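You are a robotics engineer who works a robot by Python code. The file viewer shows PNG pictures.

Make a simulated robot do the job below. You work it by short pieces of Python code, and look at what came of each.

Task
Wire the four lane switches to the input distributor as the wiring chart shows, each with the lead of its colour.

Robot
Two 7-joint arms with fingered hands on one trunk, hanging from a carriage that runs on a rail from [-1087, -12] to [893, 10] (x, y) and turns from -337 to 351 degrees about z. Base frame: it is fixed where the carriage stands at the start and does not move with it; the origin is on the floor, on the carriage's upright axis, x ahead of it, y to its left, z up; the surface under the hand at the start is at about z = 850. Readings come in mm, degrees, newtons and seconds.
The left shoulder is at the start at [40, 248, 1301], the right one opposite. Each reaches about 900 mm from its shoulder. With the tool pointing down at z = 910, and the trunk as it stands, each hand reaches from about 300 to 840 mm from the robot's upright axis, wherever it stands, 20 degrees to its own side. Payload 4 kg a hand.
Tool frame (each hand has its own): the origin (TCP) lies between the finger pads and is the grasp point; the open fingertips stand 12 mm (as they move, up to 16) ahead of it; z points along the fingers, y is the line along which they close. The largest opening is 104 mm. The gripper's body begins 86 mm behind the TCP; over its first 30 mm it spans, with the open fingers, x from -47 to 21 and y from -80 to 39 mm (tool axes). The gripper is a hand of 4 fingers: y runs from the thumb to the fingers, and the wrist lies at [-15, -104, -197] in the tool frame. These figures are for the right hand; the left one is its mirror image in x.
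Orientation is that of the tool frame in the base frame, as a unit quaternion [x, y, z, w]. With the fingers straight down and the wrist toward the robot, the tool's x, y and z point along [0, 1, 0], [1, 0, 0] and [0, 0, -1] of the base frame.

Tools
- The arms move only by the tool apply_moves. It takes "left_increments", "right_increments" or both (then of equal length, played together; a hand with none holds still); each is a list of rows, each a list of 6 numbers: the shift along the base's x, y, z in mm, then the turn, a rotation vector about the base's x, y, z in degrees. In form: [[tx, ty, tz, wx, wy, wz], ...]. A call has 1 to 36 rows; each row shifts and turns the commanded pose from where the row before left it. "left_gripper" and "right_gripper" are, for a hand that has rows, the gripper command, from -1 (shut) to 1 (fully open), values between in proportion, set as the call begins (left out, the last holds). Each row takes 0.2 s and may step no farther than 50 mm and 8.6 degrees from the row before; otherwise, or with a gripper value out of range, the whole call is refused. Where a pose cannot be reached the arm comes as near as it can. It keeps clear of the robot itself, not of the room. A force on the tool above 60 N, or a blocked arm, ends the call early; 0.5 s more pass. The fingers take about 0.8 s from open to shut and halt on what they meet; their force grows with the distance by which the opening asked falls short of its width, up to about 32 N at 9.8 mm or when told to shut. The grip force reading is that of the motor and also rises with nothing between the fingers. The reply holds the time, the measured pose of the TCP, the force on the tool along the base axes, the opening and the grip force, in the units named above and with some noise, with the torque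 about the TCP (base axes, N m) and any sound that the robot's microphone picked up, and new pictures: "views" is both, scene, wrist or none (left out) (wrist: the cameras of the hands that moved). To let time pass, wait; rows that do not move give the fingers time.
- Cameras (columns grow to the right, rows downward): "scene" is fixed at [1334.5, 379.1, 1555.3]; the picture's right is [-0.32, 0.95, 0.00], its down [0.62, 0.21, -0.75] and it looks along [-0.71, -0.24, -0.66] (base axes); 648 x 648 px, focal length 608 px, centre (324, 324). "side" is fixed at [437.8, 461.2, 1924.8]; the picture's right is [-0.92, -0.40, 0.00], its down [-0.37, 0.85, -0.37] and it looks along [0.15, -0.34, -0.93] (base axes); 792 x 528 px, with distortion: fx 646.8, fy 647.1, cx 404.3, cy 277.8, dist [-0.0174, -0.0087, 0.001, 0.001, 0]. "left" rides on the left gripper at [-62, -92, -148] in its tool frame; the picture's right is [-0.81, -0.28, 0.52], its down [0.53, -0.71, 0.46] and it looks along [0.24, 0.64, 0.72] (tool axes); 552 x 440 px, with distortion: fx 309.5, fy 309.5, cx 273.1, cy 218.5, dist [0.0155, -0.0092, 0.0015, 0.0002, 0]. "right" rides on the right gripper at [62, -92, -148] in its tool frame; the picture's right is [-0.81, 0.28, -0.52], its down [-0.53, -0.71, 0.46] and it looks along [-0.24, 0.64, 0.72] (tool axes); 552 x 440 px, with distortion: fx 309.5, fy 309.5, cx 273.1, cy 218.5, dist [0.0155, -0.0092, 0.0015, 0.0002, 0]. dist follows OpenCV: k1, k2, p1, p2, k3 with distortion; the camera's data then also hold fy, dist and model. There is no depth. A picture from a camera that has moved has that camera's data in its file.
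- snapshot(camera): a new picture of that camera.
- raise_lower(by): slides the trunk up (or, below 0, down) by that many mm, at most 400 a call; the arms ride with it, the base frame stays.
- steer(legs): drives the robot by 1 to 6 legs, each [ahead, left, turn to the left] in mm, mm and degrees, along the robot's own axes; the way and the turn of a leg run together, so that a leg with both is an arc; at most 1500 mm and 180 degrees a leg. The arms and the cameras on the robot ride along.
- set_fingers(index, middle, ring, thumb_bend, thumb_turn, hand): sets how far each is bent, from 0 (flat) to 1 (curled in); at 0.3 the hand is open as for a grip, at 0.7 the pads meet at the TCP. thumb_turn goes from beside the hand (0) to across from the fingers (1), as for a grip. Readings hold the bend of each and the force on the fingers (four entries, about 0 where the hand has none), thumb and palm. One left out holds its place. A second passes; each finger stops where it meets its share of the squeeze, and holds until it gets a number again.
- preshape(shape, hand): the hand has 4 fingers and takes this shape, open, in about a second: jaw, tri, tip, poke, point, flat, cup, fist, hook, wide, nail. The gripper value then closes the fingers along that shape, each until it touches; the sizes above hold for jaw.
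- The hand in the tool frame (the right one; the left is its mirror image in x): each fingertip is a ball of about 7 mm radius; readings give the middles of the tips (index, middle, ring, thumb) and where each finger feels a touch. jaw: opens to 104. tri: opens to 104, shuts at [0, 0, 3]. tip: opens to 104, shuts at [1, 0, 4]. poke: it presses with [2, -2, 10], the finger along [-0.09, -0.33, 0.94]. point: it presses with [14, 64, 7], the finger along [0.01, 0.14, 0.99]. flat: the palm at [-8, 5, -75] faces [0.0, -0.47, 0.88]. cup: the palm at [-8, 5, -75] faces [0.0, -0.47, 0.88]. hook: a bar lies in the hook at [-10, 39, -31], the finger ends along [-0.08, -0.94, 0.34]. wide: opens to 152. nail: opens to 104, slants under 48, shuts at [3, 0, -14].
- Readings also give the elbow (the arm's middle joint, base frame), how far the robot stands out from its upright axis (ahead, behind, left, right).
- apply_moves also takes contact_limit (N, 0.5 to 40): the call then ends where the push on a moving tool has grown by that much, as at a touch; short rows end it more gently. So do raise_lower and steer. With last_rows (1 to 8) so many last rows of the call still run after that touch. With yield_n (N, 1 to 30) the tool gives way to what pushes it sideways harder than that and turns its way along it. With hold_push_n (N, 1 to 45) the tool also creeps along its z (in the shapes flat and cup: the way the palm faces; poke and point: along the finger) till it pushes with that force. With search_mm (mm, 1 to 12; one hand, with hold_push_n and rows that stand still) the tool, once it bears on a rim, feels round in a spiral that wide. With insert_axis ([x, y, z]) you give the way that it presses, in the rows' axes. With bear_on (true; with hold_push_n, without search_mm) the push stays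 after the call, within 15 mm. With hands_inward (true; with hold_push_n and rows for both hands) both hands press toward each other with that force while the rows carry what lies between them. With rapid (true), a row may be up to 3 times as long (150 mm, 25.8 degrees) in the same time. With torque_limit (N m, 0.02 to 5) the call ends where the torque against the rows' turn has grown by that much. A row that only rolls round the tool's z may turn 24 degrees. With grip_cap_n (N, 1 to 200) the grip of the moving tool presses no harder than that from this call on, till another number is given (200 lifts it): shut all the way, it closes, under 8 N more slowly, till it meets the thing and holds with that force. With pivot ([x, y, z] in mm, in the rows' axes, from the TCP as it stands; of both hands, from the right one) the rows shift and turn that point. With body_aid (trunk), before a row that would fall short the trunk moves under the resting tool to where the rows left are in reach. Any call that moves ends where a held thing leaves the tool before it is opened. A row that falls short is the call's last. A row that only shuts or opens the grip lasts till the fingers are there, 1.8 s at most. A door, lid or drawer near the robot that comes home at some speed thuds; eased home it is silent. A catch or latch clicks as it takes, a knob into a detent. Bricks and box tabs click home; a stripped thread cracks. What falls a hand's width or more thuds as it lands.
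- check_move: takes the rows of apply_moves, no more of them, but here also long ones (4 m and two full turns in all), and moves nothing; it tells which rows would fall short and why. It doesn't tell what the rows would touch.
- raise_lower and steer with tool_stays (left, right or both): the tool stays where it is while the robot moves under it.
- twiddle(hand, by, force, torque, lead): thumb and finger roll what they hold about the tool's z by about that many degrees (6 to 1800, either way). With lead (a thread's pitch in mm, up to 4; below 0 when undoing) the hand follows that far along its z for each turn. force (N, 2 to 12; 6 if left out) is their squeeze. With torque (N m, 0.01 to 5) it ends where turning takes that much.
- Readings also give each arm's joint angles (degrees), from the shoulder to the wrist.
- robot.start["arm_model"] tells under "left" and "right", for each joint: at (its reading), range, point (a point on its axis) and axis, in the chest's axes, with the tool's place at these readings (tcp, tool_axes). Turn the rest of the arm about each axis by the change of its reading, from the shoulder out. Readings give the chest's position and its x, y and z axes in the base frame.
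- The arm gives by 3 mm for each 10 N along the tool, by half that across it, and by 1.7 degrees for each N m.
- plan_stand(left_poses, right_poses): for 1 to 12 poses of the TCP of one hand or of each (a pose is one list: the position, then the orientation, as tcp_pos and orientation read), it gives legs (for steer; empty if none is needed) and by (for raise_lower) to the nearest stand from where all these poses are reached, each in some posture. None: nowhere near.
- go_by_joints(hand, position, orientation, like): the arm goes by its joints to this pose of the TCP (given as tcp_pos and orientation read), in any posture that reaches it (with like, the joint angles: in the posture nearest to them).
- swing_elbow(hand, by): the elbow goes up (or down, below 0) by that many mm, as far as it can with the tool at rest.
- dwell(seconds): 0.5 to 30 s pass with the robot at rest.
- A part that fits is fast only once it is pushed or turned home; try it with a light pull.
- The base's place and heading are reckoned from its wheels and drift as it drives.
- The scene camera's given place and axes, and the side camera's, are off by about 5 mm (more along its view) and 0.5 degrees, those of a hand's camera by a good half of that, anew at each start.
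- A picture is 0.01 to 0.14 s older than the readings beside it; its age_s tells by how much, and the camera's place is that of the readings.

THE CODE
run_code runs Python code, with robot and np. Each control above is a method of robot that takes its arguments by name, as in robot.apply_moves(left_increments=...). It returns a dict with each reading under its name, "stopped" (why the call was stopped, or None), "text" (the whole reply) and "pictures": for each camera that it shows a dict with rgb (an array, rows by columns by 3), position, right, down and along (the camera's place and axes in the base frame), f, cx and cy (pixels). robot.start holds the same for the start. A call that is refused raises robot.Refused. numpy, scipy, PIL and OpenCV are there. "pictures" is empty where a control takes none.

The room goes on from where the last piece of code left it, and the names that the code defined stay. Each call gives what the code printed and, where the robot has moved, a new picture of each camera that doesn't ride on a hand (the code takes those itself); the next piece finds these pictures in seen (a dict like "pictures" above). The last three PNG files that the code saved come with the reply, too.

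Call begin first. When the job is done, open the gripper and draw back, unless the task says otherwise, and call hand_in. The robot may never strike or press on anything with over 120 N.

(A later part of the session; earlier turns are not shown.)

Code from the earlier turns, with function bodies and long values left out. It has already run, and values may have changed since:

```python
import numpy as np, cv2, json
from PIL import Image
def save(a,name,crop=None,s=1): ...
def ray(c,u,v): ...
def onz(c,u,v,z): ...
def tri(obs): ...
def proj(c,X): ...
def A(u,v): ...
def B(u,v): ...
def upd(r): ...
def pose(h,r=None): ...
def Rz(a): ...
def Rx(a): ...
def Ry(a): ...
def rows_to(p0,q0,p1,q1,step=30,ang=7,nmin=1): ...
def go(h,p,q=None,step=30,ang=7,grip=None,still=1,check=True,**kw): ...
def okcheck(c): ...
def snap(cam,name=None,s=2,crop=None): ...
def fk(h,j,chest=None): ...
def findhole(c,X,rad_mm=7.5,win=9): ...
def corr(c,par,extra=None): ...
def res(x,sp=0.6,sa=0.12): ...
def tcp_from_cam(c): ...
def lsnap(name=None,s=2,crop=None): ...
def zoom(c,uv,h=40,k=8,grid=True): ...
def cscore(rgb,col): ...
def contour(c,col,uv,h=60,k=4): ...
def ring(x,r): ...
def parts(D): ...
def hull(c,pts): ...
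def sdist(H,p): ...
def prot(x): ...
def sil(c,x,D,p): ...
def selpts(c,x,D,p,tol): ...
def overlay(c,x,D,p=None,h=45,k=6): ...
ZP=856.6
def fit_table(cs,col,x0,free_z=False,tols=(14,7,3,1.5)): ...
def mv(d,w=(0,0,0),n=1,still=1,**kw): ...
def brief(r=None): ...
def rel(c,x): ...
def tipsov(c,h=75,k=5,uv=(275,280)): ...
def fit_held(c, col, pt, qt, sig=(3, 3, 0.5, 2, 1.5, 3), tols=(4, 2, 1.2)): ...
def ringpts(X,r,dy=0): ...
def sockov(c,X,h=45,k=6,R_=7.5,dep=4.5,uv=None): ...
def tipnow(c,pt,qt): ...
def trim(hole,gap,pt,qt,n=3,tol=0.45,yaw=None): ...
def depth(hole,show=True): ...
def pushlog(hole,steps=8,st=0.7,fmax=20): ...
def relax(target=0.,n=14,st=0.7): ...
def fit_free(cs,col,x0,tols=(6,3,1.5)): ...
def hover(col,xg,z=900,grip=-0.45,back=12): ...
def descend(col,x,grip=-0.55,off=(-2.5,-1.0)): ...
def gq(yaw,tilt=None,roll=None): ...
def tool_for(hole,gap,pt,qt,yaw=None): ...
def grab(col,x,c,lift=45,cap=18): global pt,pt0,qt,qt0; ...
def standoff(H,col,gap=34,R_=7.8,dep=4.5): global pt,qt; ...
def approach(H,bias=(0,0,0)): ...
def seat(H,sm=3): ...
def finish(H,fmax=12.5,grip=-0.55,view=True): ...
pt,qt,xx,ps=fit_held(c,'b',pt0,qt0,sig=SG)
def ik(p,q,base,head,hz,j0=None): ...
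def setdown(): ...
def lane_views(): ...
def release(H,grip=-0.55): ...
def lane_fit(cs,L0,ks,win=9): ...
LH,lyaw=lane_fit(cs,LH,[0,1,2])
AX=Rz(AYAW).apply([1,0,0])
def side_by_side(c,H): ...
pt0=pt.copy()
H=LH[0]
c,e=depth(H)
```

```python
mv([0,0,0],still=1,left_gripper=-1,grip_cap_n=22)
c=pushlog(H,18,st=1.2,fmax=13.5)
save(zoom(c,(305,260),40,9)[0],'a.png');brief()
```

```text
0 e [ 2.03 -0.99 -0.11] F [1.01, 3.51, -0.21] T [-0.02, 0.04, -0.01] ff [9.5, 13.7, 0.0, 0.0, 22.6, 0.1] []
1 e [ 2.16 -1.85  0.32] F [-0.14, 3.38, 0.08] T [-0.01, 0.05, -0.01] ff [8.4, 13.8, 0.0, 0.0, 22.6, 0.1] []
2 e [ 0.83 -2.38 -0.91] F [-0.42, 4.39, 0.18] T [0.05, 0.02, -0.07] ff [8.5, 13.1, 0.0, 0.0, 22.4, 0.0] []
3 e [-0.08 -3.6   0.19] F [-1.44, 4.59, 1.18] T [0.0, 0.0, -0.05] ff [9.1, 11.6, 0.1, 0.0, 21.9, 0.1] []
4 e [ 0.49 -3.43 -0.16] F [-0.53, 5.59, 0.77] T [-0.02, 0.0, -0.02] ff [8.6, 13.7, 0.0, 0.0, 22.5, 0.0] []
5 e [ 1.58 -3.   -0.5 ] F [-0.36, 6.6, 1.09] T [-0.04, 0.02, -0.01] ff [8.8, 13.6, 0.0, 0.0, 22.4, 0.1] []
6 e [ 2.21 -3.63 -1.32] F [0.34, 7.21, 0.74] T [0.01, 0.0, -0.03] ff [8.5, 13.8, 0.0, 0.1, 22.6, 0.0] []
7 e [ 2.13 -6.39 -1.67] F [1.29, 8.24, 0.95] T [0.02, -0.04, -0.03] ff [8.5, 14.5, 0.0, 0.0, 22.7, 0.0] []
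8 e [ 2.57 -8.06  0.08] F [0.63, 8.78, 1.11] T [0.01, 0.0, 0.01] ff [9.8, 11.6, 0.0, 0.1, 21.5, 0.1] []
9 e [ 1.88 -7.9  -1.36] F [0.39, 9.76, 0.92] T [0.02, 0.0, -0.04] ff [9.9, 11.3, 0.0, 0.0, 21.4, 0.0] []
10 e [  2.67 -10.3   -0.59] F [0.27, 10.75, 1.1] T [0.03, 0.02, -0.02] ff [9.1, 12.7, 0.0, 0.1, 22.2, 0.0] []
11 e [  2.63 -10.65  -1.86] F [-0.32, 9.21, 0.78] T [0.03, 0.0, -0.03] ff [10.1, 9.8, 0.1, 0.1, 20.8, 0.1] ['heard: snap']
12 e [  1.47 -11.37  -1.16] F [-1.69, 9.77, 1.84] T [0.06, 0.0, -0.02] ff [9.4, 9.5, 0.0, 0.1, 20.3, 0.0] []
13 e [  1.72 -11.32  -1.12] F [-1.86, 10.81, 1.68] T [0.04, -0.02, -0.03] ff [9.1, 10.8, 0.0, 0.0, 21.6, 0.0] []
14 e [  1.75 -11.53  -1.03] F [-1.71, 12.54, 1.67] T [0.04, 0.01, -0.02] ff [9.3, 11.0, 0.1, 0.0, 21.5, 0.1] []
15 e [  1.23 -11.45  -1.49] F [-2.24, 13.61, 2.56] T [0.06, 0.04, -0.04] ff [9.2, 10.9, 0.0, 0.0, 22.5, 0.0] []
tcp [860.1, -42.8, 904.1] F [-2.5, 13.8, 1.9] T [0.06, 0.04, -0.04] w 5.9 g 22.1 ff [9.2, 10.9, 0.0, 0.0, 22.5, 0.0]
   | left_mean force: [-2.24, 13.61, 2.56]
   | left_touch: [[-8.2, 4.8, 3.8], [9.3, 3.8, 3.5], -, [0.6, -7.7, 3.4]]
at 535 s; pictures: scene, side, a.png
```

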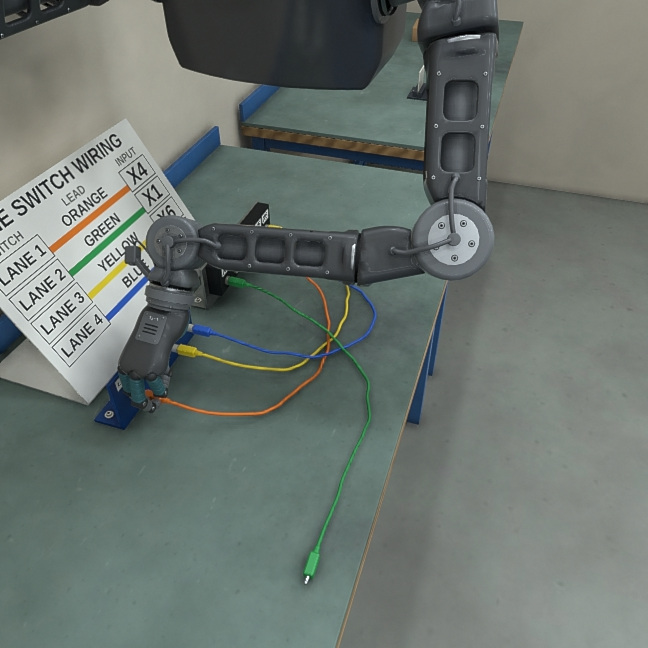

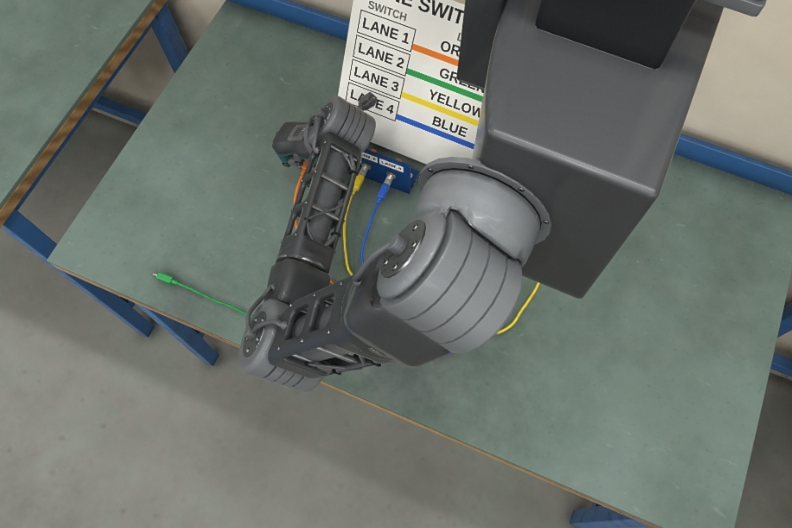

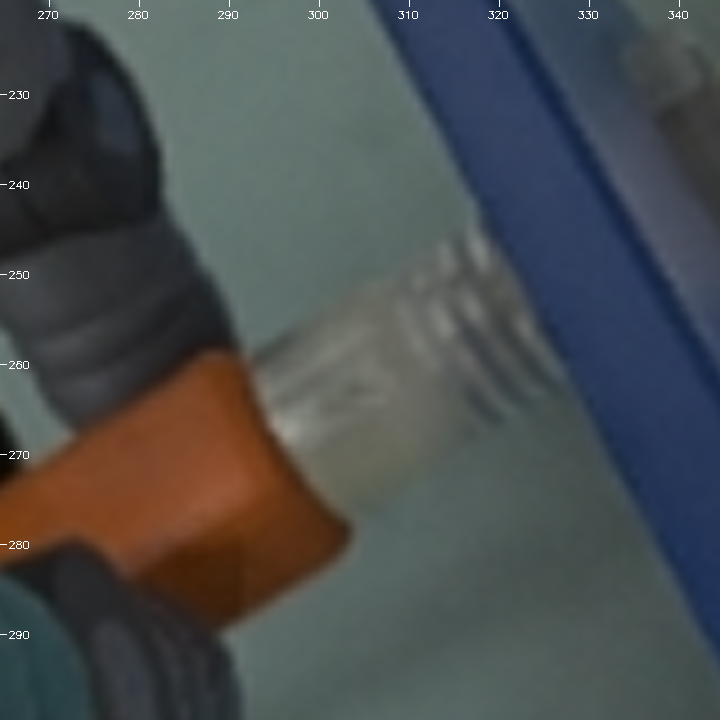

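```python
ca=release(H)
os_=np.array(Image.open('a.png'));save(os_,'c.png')
go('left',[950,180,950],gq(-50),ang=5)
xg=hover('g',np.array([1004,243,ZP,3,0,0]),z=905)
```

```text
back 2.0 [859.8, -44.3, 905.6] [-1.21, 11.51, 1.55] []
  back 2.0 [859.9, -44.1, 905.5] [-1.93, 8.33, 2.73] []
  back 2.0 [859.6, -44.1, 905.8] [-1.17, 4.92, 1.7] []
  back 1.8 [858.6, -43.2, 904.4] [-1.25, 2.45, 0.93] []
  back 1.2 [858.6, -43.0, 904.5] [-0.37, 0.78, 0.13] []
  back 0.8 [858.5, -42.9, 904.6] [0.69, -0.82, -0.25] []
  back 0.5 [858.5, -42.9, 904.6] [0.3, -1.51, 0.06] []
  back 0.5 [858.8, -42.9, 904.5] [-1.39, -0.88, 0.32] []
  back 0.5 [861.4, -41.3, 905.6] [0.0, -1.57, -0.72] []
  back 0.5 [859.4, -43.8, 906.9] [-0.06, -2.53, -0.27] []
  tip-hole [  1.44 -10.16   0.04]
tcp [859.9, -42.4, 903.7] F [0.3, 0.6, 0.2] T [0.04, -0.02, -0.02] w 24.1 g 0.0 ff [0.0, 0.0, 0.0, 0.1, 0.0, 0.0]
   | left_mean force: [-0.3, -0.28, 0.04]
tcp [860.2, -39.0, 940.0] F [-0.1, -0.3, -0.7] T [-0.03, -0.01, -0.02] w 24.1 g 0.0 ff [0.1, 0.0, 0.0, 0.0, 0.0, 0.1]
left at [869.3  -2.8 935.8] err [ 2.29 -0.54  0.8 ] ang 0.2 F [-0.7, 0.5, 0.5] j [ 33  24 -77 109  -2 -84  80]
left at [944.2 182.  949.6] err [-5.8  2.  -0.4] ang 0.4 F [-0.2, 0.1, 0.7] j [ 30  35 -59 106   6 -96  95]
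left at [994.8 241.2 904.4] err [ 2.78 -1.17 -0.6 ] ang 0.6 F [0.2, 0.7, -0.8] j [  34   17  -47   72    4 -109  124]
plug [1000.06  246.78  856.6     3.78    0.      0.01] rms 0.64 [103]
at 554 s; pictures: scene, side, c.png, b.png, a.png
```

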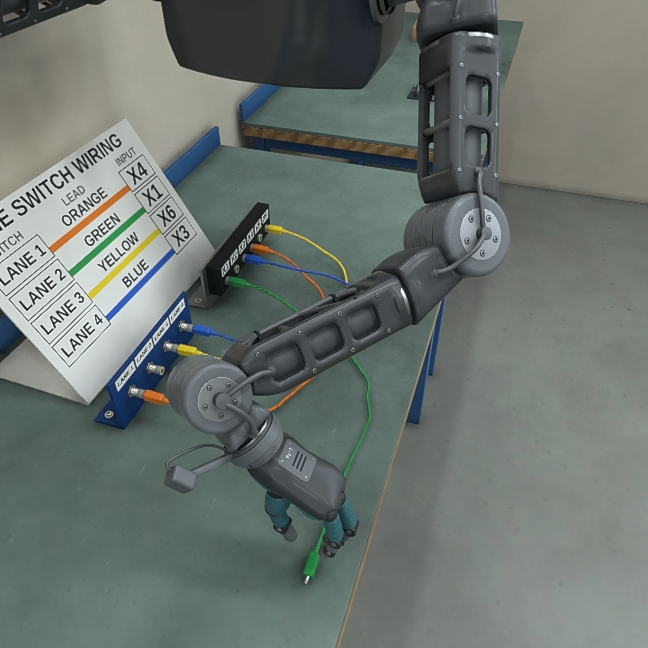

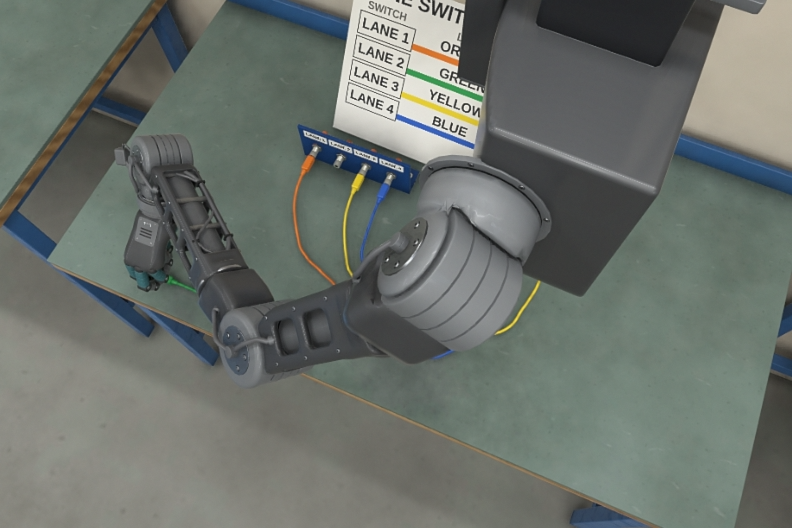

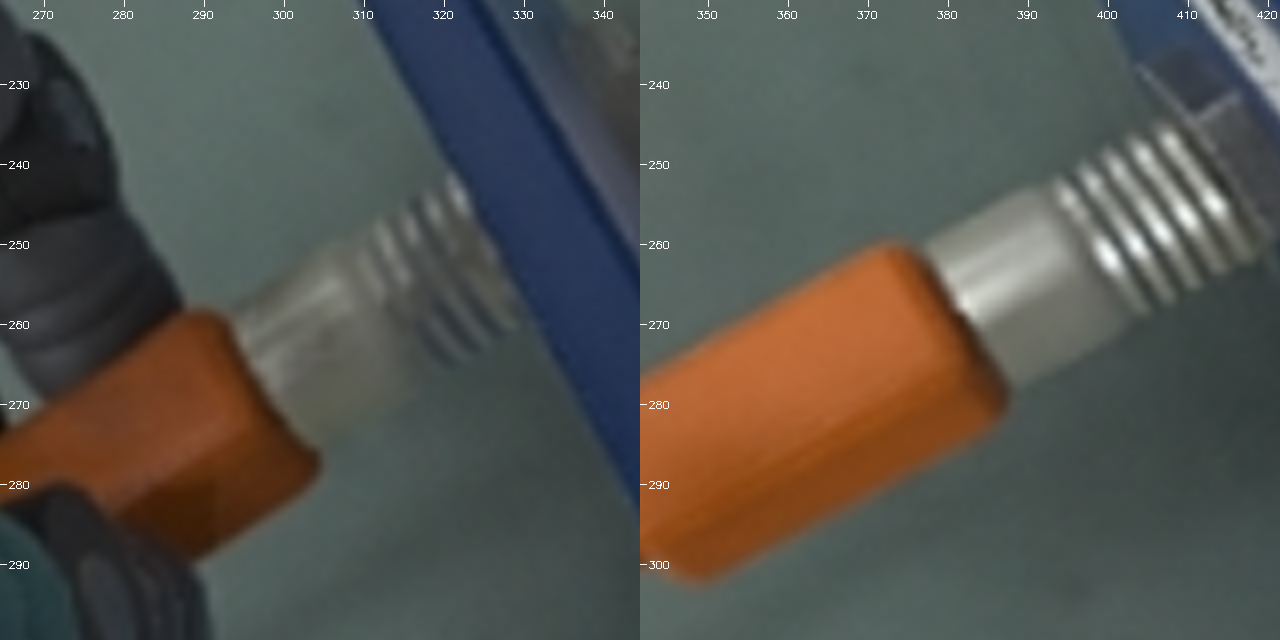

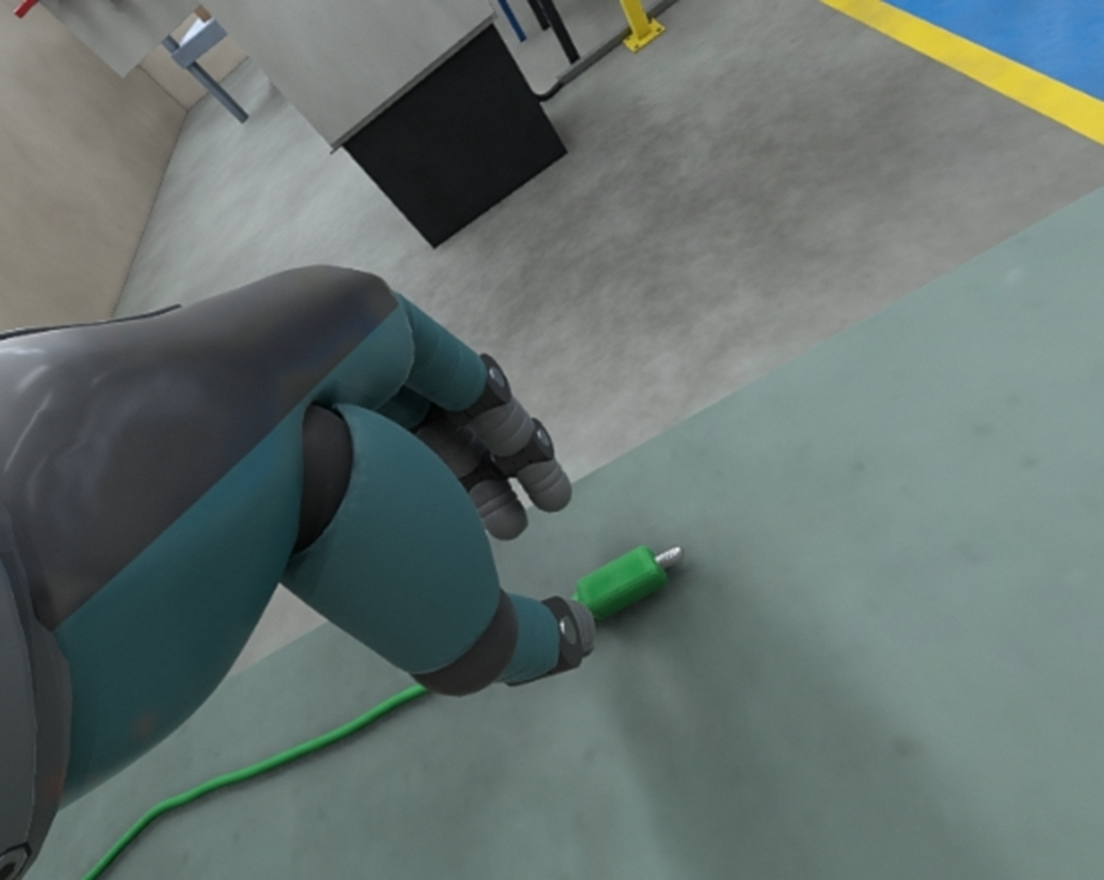

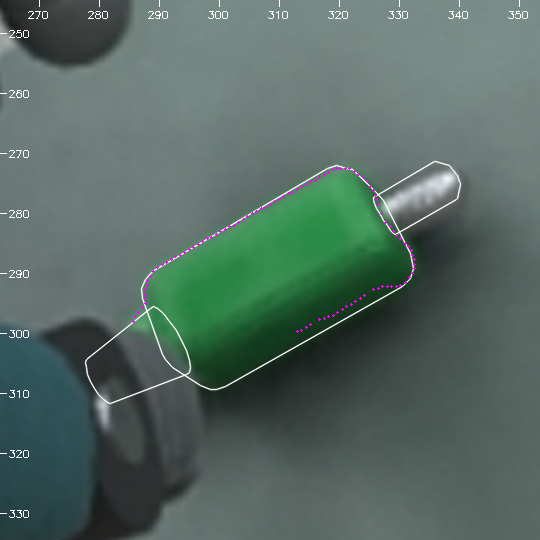

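```python
x,c=descend('g',xg,grip=-0.5,off=(-2.3,-1.0))
c=grab('g',x,c,lift=50)
```

```text
left at [999.1 244.9 881. ] err [ 1.33 -1.73  1.  ] ang 0.4 F [-0.5, -0.2, 0.0] j [  35   15  -47   66    4 -106  125]
plug [1000.77  246.02  856.6     2.44    0.      0.  ] rms 0.29 [87]
corr [  0.26   2.48 -12.11]
plug [999.61 247.84 856.6    2.25   0.     0.  ] rms 0.23 [86]
plug in tool [-1.82 -1.2  13.13]
STOPPED: stopped in row 9 (left hand): the force on the tool changed by as much as was asked; the commanded pose now lies on the row's line, as far along as the tool got
tcp [999.1, 249.1, 862.9] F [-0.8, 0.3, 0.8] T [-0.02, -0.03, 0.02] w 26.8 g 0.0 ff [0.0, 0.1, 0.1, 0.1, 0.5, 0.1]
   | left_touch: [-, -, -, [-4.3, -23.9, 12.4]]
   | stopped in row 9 (left hand): the force on the tool changed by as much as was asked; the commanded pose now lies on the row's line, as far along as the tool got
plug [1001.22  246.78  856.6     2.53   -0.     -0.  ] rms 0.34 [90]
plug in tool [-2.23 -2.5   5.24] [998.74 249.04 861.84]
tcp [999.2, 249.1, 862.8] F [0.6, -0.2, -0.3] T [-0.02, 0.0, 0.02] w 7.1 g 17.8 ff [8.9, 7.9, 0.0, 0.0, 16.7, 0.0]
   | left_mean force: [0.04, 0.16, -0.15]
   | left_touch: [[-9.2, 5.0, 4.3], [9.9, 4.9, 3.9], -, [-0.4, -7.3, 2.7]]
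tcp [997.8, 247.5, 911.7] F [-0.4, -0.4, 0.4] T [-0.01, -0.03, -0.01] w 7.0 g 18.3 ff [9.0, 7.8, 0.0, 0.0, 16.7, 0.0]
   | left_mean force: [0.04, 0.03, 0.13]
   | left_touch: [[-8.8, 4.8, 4.3], [10.1, 5.1, 4.0], -, [0.2, -7.3, 2.9]]
[[-8.8, 9.0, 3.4], [9.2, 10.3, 4.1], [24.6, -4.9, -64.6], [0.0, -13.3, 3.2]]
held: in tool [-1.92 -1.41  5.63] d [0.31 0.19 0.   1.34 0.   0.01] rms 0.39 77
at 563 s; pictures: scene, side, a.png
```

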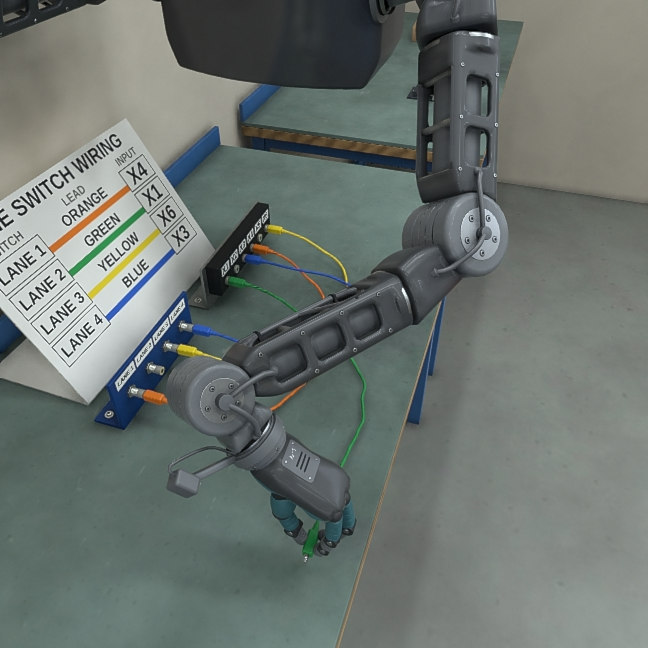

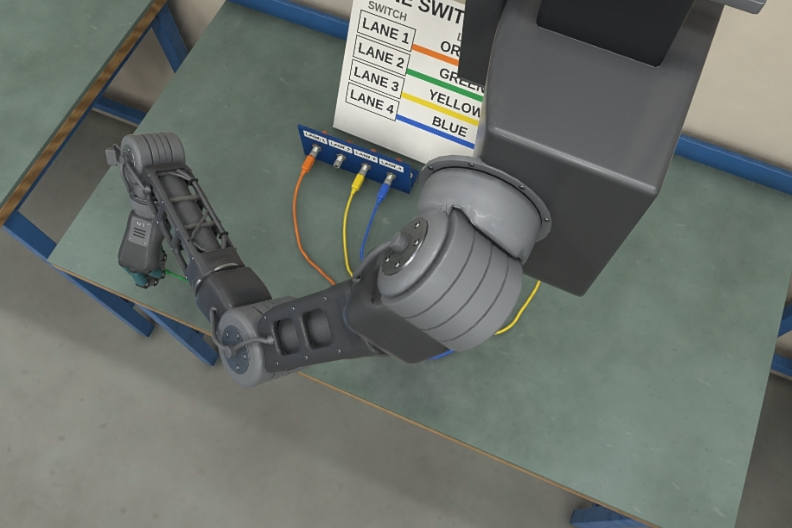

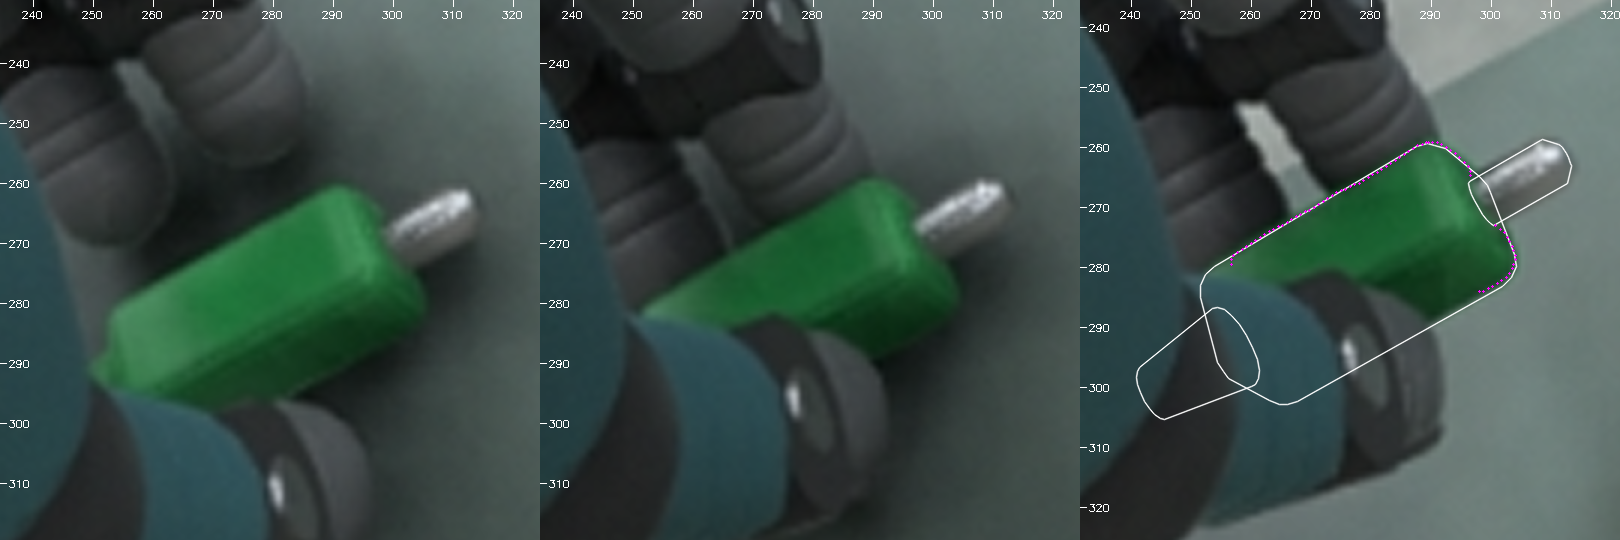

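```python
qt0=qt;pt0=pt.copy();pt0[2]=5.9
go('left',[960,150,925],gq(-32),step=12,ang=4)
go('left',[870,60,938],gq(-68),step=12,ang=4)
go('left',[812,15,930],gq(-88),step=10,ang=4)
H=LH[1]+[1.7,-0.8,-0.3];c=standoff(H,'g',gap=20,R_=6,dep=10)
c,e=depth(H);mv([-e[0]*.7,-(e[1]-6.5),-e[2]*.7],n=5,still=3)
c,e=depth(H);brief();save(side_by_side(c,H),'c.png')
```

```text
left at [958.9 149.7 925.2] err [-1.1 -0.3  0.2] ang 0.2 F [0.6, 0.1, -0.6] j [  31   21  -58   92    1 -104  107]
left at [871.   60.  937.7] err [ 1.   0.  -0.3] ang 0.2 F [0.0, -0.4, -0.6] j [ 30  27 -73 111  -1 -96  93]
left at [811.9  15.6 930.9] err [-0.1  0.6  0.9] ang 0.1 F [-0.8, -0.1, -0.6] j [ 30  28 -81 117  -4 -89  85]
left at [811.4 -15.6 905.4] err [ 1.6  -0.39  0.2 ] ang 0.1 F [-0.4, -0.6, 0.1] j [ 29  23 -83 110  -6 -86  85]
tcp [811.4, -15.6, 905.4] F [-0.4, -0.6, 0.1] T [-0.02, -0.01, 0.01] w 7.0 g 18.5 ff [8.6, 8.1, 0.0, 0.0, 16.7, 0.1]
   | left_mean force: [0.07, -0.41, -0.14]
   | left_touch: [[-9.3, 4.4, 3.7], [9.5, 4.4, 4.6], -, [0.0, -8.1, 3.6]]
held: in tool [-0.46 -1.38  5.9 ] d [ 1.45  0.03  0.   -0.1   0.    0.  ] rms 0.58 35
tip-hole [ 0.72 20.85 -0.65] axis [ 0. -1.  0.] [[-8.8, 9.0, 3.4], [9.2, 10.3, 4.1], [24.8, -4.3, -66.1], [0.0, -13.3, 3.2]]
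  tip-hole [ 0.72 20.85 -0.65]
  tip-hole [-1.46  7.63  0.41]
tcp [810.0, -29.6, 905.8] F [0.7, -0.2, -0.7] T [-0.02, 0.01, -0.03] w 7.0 g 17.7 ff [8.5, 8.0, 0.1, 0.0, 16.7, 0.0]
   | left_mean force: [0.12, -0.35, -0.18]
   | left_touch: [[-8.6, 4.3, 3.5], [10.1, 4.7, 3.8], -, [0.7, -8.6, 3.3]]
at 573 s; pictures: scene, side, b.png, a.png, c.png
```

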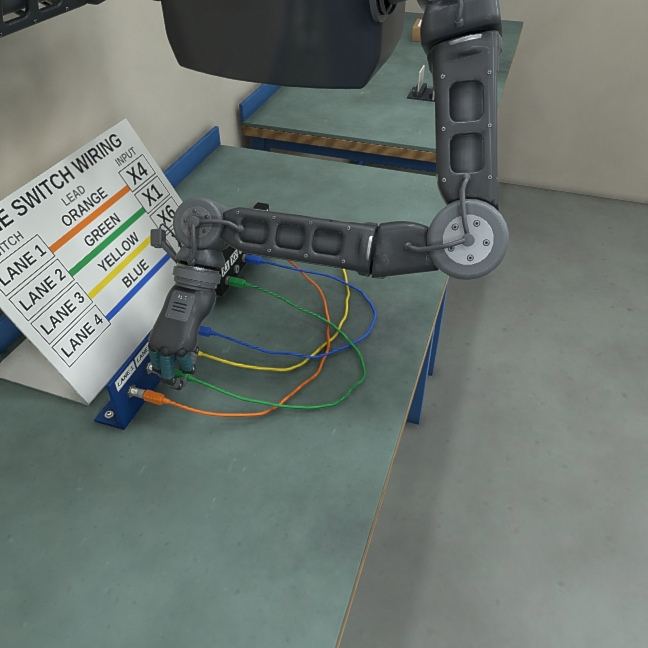

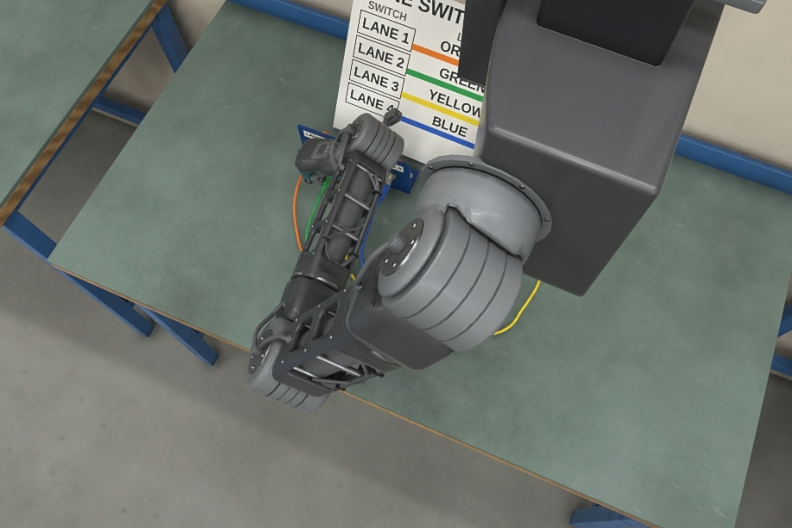

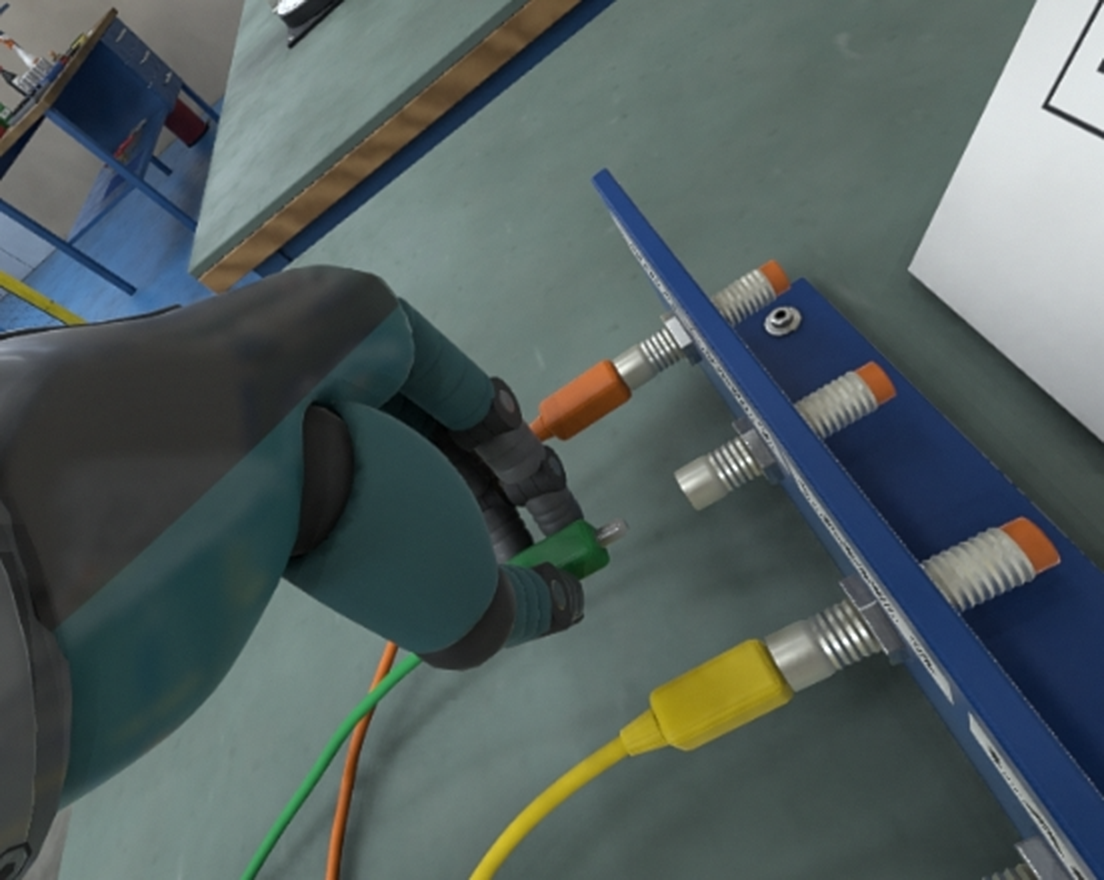

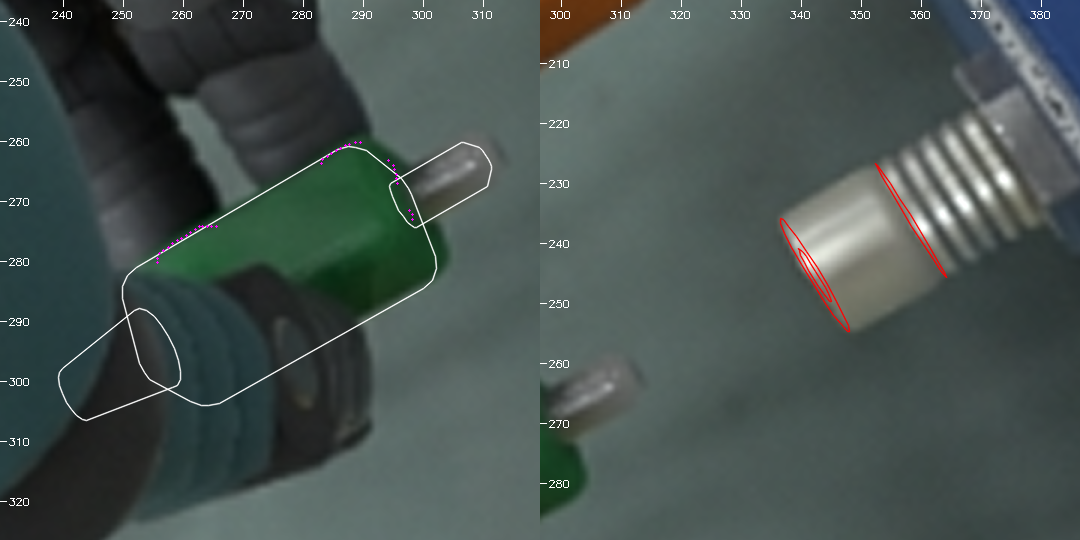

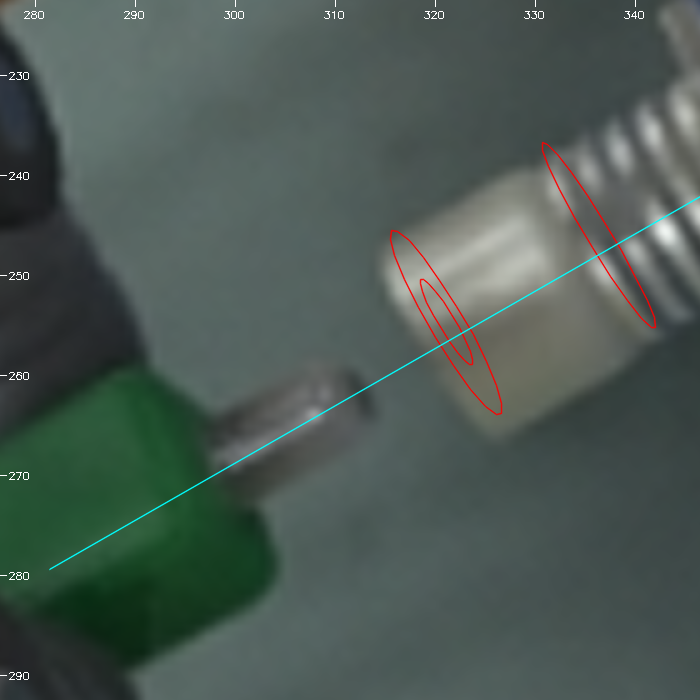

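```python
pt[0]-=1.3
r=mv(AX*12,n=14,still=0,contact_limit=3.0);brief();c,e=depth(H)
save(side_by_side(c,H),'a.png')
```

```text
STOPPED: stopped in row 11 (left hand): the force on the tool changed by as much as was asked; the commanded pose now lies on the row's line, as far along as the tool got
tcp [811.5, -36.3, 905.4] F [-0.2, 1.3, 1.3] T [0.03, -0.02, -0.02] w 7.2 g 18.7 ff [8.7, 7.7, 0.1, 0.0, 16.8, 0.1]
   | left_touch: [[-7.7, 5.2, 3.6], [10.2, 5.0, 4.2], -, [0.3, -8.6, 3.1]]
   | stopped in row 11 (left hand): the force on the tool changed by as much as was asked; the commanded pose now lies on the row's line, as far along as the tool got
  tip-hole [-0.21 -2.55 -0.41]
at 576 s; pictures: scene, side, a.png
```

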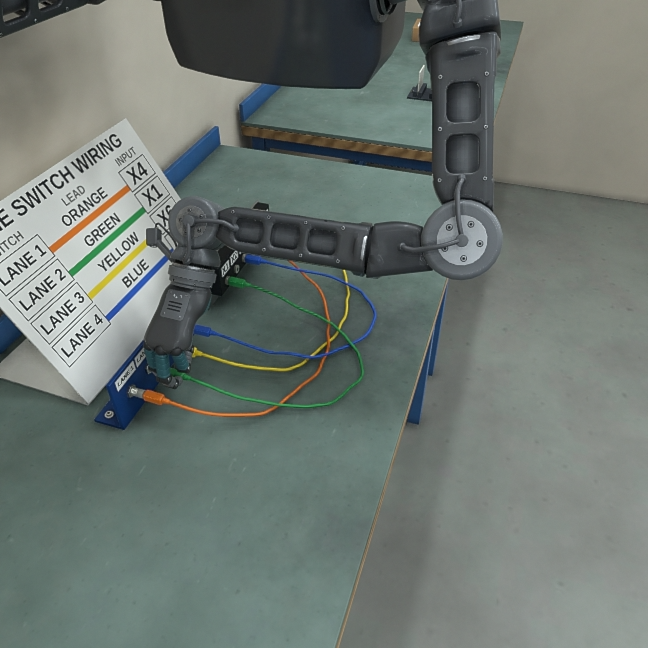

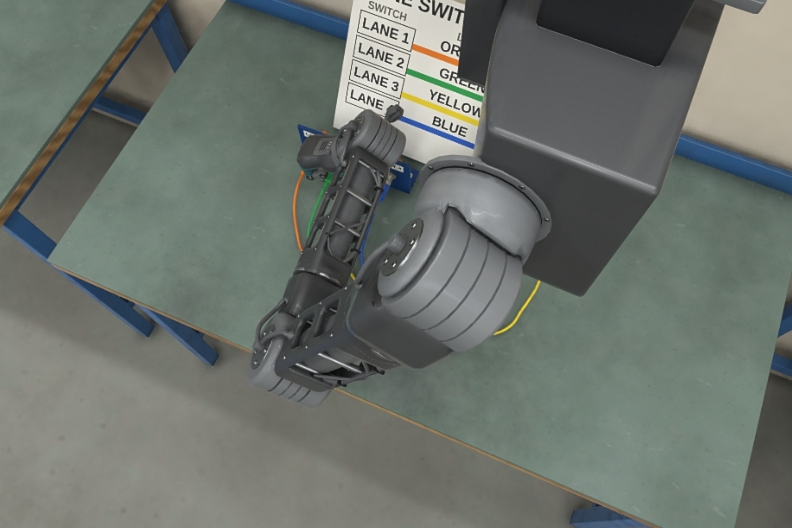

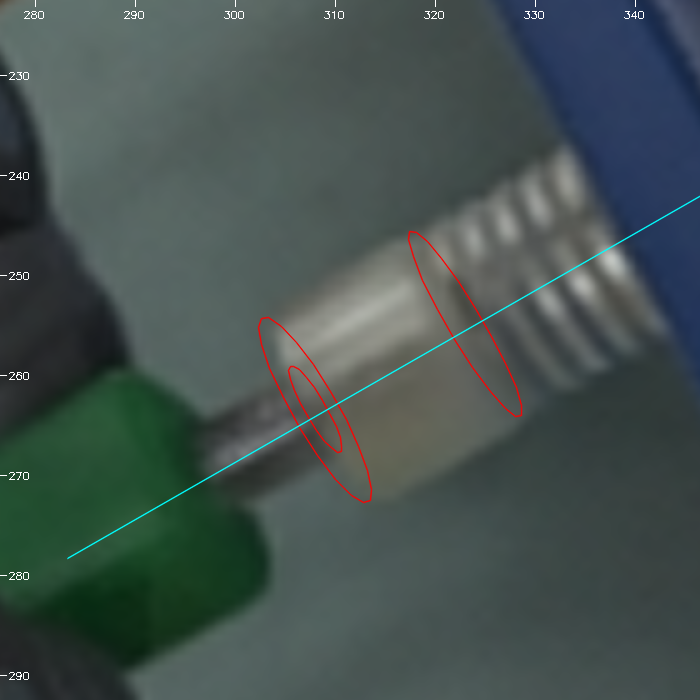

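```python
mv([0,0,0],still=1,left_gripper=-1,grip_cap_n=22)
c=pushlog(H,18,st=1.2,fmax=13.5)
save(zoom(c,(305,260),40,9)[0],'a.png');brief()
```

```text
0 e [ 1.15 -0.45 -0.48] F [0.97, 3.97, 0.16] T [0.02, -0.02, 0.03] ff [11.5, 10.9, 0.0, 0.1, 21.1, 0.0] []
1 e [ 1.14 -0.54 -0.58] F [1.06, 4.21, 0.26] T [0.03, 0.01, 0.02] ff [11.6, 10.6, 0.1, 0.1, 21.0, 0.0] []
2 e [-1.33 -1.8  -0.63] F [0.1, 4.49, 1.39] T [-0.04, 0.02, 0.0] ff [11.5, 9.9, 0.0, 0.0, 21.6, 0.0] []
3 e [-0.87 -1.82 -0.93] F [-0.21, 5.35, 1.31] T [-0.02, -0.01, -0.01] ff [11.5, 10.4, 0.0, 0.0, 22.3, 0.1] []
4 e [-0.29 -3.01 -2.13] F [-0.34, 7.19, 1.85] T [-0.03, 0.0, -0.04] ff [11.4, 10.7, 0.0, 0.1, 22.8, 0.1] []
5 e [ 0.21 -4.81 -0.2 ] F [-0.54, 8.05, 1.74] T [-0.03, 0.02, -0.02] ff [11.0, 10.9, 0.0, 0.0, 22.8, 0.0] []
6 e [ 0.92 -3.74 -1.69] F [-0.03, 10.09, 1.56] T [0.06, -0.03, -0.02] ff [10.6, 11.9, 0.0, 0.0, 22.6, 0.1] []
7 e [-0.56 -5.5  -0.28] F [0.1, 10.04, 1.97] T [0.04, 0.03, -0.02] ff [12.6, 9.9, 0.0, 0.0, 23.2, 0.0] []
8 e [ 1.05 -6.67 -1.01] F [-0.42, 12.34, 2.92] T [-0.03, 0.03, -0.02] ff [11.8, 10.0, 0.0, 0.0, 22.8, 0.0] []
9 e [ 0.61 -8.48 -0.96] F [-0.76, 11.39, 2.34] T [0.0, 0.01, -0.04] ff [11.6, 9.9, 0.0, 0.0, 23.0, 0.0] ['heard: snap']
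10 e [ 0.28 -8.65 -1.09] F [-1.34, 8.91, 1.87] T [0.0, 0.0, -0.06] ff [12.2, 9.5, 0.0, 0.0, 23.1, 0.1] []
11 e [ -1.53 -10.5   -0.45] F [-1.15, 9.67, 1.74] T [0.04, 0.0, -0.03] ff [12.5, 9.5, 0.0, 0.0, 22.7, 0.0] []
12 e [ -1.4  -10.65  -0.67] F [-1.51, 10.79, 3.47] T [0.02, 0.03, -0.02] ff [12.3, 9.6, 0.1, 0.1, 23.2, 0.1] []
13 e [ -0.84 -10.36  -2.33] F [-1.65, 12.65, 3.9] T [0.01, 0.03, -0.05] ff [12.3, 9.3, 0.0, 0.0, 23.3, 0.1] []
14 e [  0.66 -10.61  -1.37] F [-0.9, 14.16, 3.1] T [0.06, 0.02, -0.04] ff [12.3, 9.6, 0.0, 0.0, 22.7, 0.0] []
tcp [810.3, -45.9, 904.0] F [-0.6, 14.6, 3.2] T [0.06, 0.02, -0.04] w 6.9 g 22.0 ff [12.3, 9.6, 0.0, 0.0, 22.7, 0.0]
   | left_mean force: [-0.9, 14.16, 3.1]
   | left_touch: [[-9.3, 4.7, 4.5], [10.5, 4.6, 3.4], -, [0.0, -8.2, 3.0]]
at 588 s; pictures: scene, side, a.png
```

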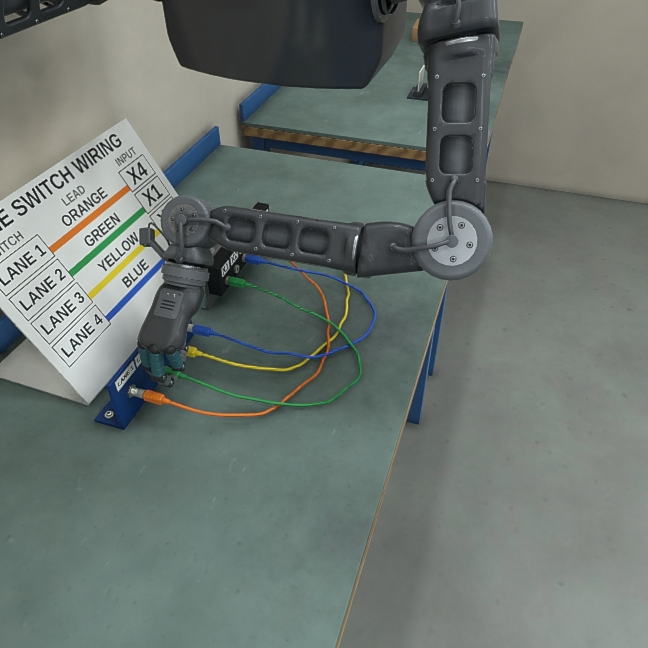

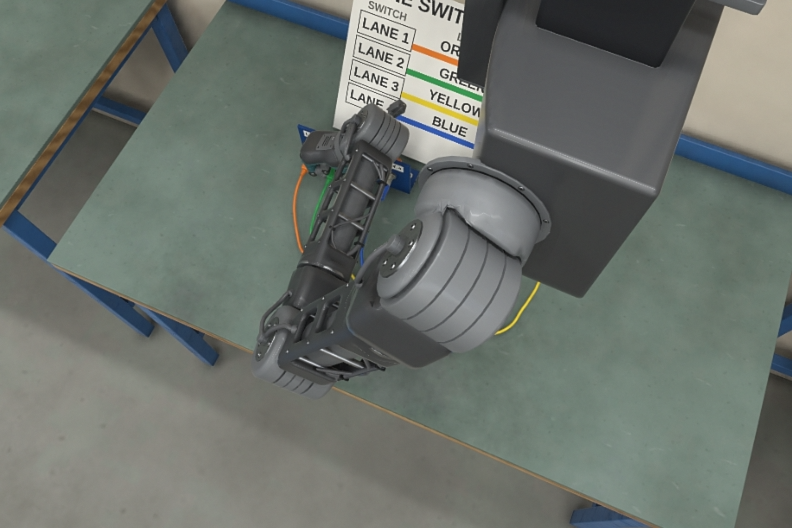

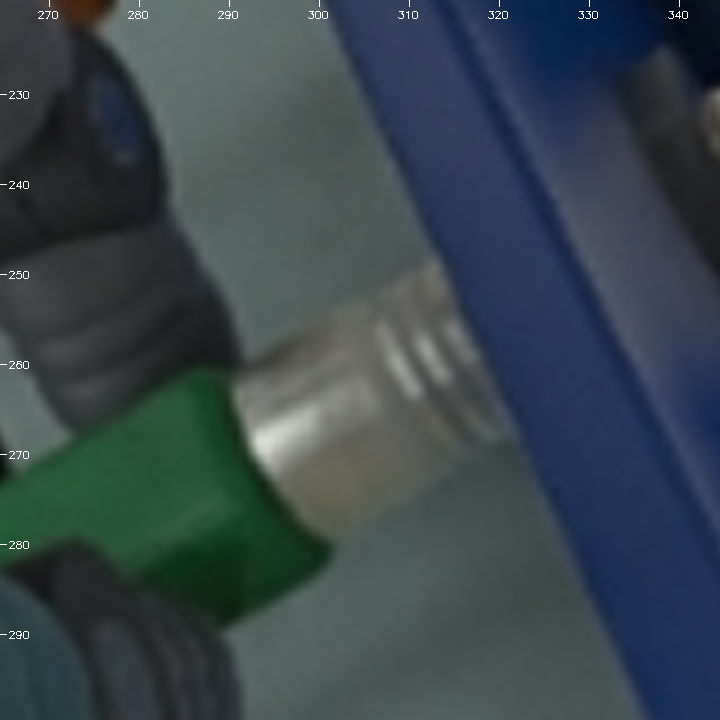

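```python
ca=release(H)
go('left',[835,-2,940],gq(-90,1,3),still=3)
c1=lsnap('b.png')
go('left',[755,-2,940],gq(-90,1,3),still=3)
c2=lsnap()
def gapzoom(c,X,half_mm=14,N=400):
    uv=proj(c,X)[0];s=c['f']/((X-c['position'])@c['along'])
    a=proj(c,X+AX*5)[0]-uv;ang=np.arctan2(a[1],a[0]);s=np.linalg.norm(a)/5
    k=N/(2*half_mm*s);Rm=np.array([[np.cos(ang),np.sin(ang)],[-np.sin(ang),np.cos(ang)]])*k
    M=np.c_[Rm,np.array([N/2,N/2])-Rm@uv]
    t=cv2.warpAffine(c['rgb'],M,(N,N),flags=cv2.INTER_CUBIC)
    for m in range(-5,6):cv2.line(t,(int(N/2+m*N/2/half_mm),0),(int(N/2+m*N/2/half_mm),12),(255,255,255))
    return t
LZ=[gapzoom(c1,LH[0]+[1.7,-.8,0]),gapzoom(c1,LH[1]+[1.7,-.8,0]),gapzoom(c2,LH[2]+[1.7,-.8,0]),gapzoom(c2,LH[3]+[1.7,-.8,0])]
save(np.hstack(LZ),'a.png');print(c1['position'],c2['position'])
```

```text
back 2.0 [810.3, -45.8, 904.0] [-1.13, 12.11, 3.66] []
  back 2.0 [810.3, -45.6, 904.3] [-1.05, 9.36, 1.28] []
  back 2.0 [810.2, -45.4, 904.3] [-0.97, 8.45, 1.63] []
  back 2.0 [810.0, -45.9, 904.3] [-1.17, 6.6, 1.74] []
  back 2.0 [808.4, -45.7, 904.7] [-1.59, 2.73, 0.82] []
  back 1.3 [808.2, -45.5, 904.7] [-0.45, 0.69, 0.48] []
  back 0.7 [810.2, -43.6, 905.0] [-1.72, 0.25, 2.15] []
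  back 0.6 [810.3, -43.2, 904.7] [-1.58, -1.47, 2.26] []
  back 0.5 [810.3, -43.2, 904.8] [-1.29, -3.05, 0.98] []
  tip-hole [-1.77 -7.97 -0.08]
tcp [810.5, -43.4, 904.1] F [0.3, -0.4, -0.7] T [0.02, -0.03, -0.01] w 23.9 g 0.0 ff [0.0, 0.0, 0.1, 0.0, 0.1, 0.1]
   | left_mean force: [-0.54, -0.41, 0.21]
tcp [810.8, -40.7, 941.1] F [-0.4, 1.0, -0.4] T [0.01, 0.0, 0.0] w 23.9 g 0.0 ff [0.0, 0.0, 0.0, 0.0, 0.1, 0.1]
left at [818.5  -3.4 935. ] err [-0.21 -0.07  0.  ] ang 0.1 F [0.1, 0.2, -0.7] j [ 30  26 -81 115  -6 -88  83]
left at [835.1  -1.4 939.1] err [ 0.1  0.6 -0.9] ang 0.1 F [-0.3, 1.2, 0.0] j [ 32  26 -81 114  -4 -87  83]
left at [753.1  -3.2 939.8] err [-1.9 -1.2 -0.2] ang 0.1 F [-0.4, 0.4, 0.5] j [ 26  26 -86 122 -12 -94  87]
[ 734.19  -63.   1079.41] [ 652.48  -63.3  1081.71]
at 604 s; pictures: scene, side, b.png, a.png
```

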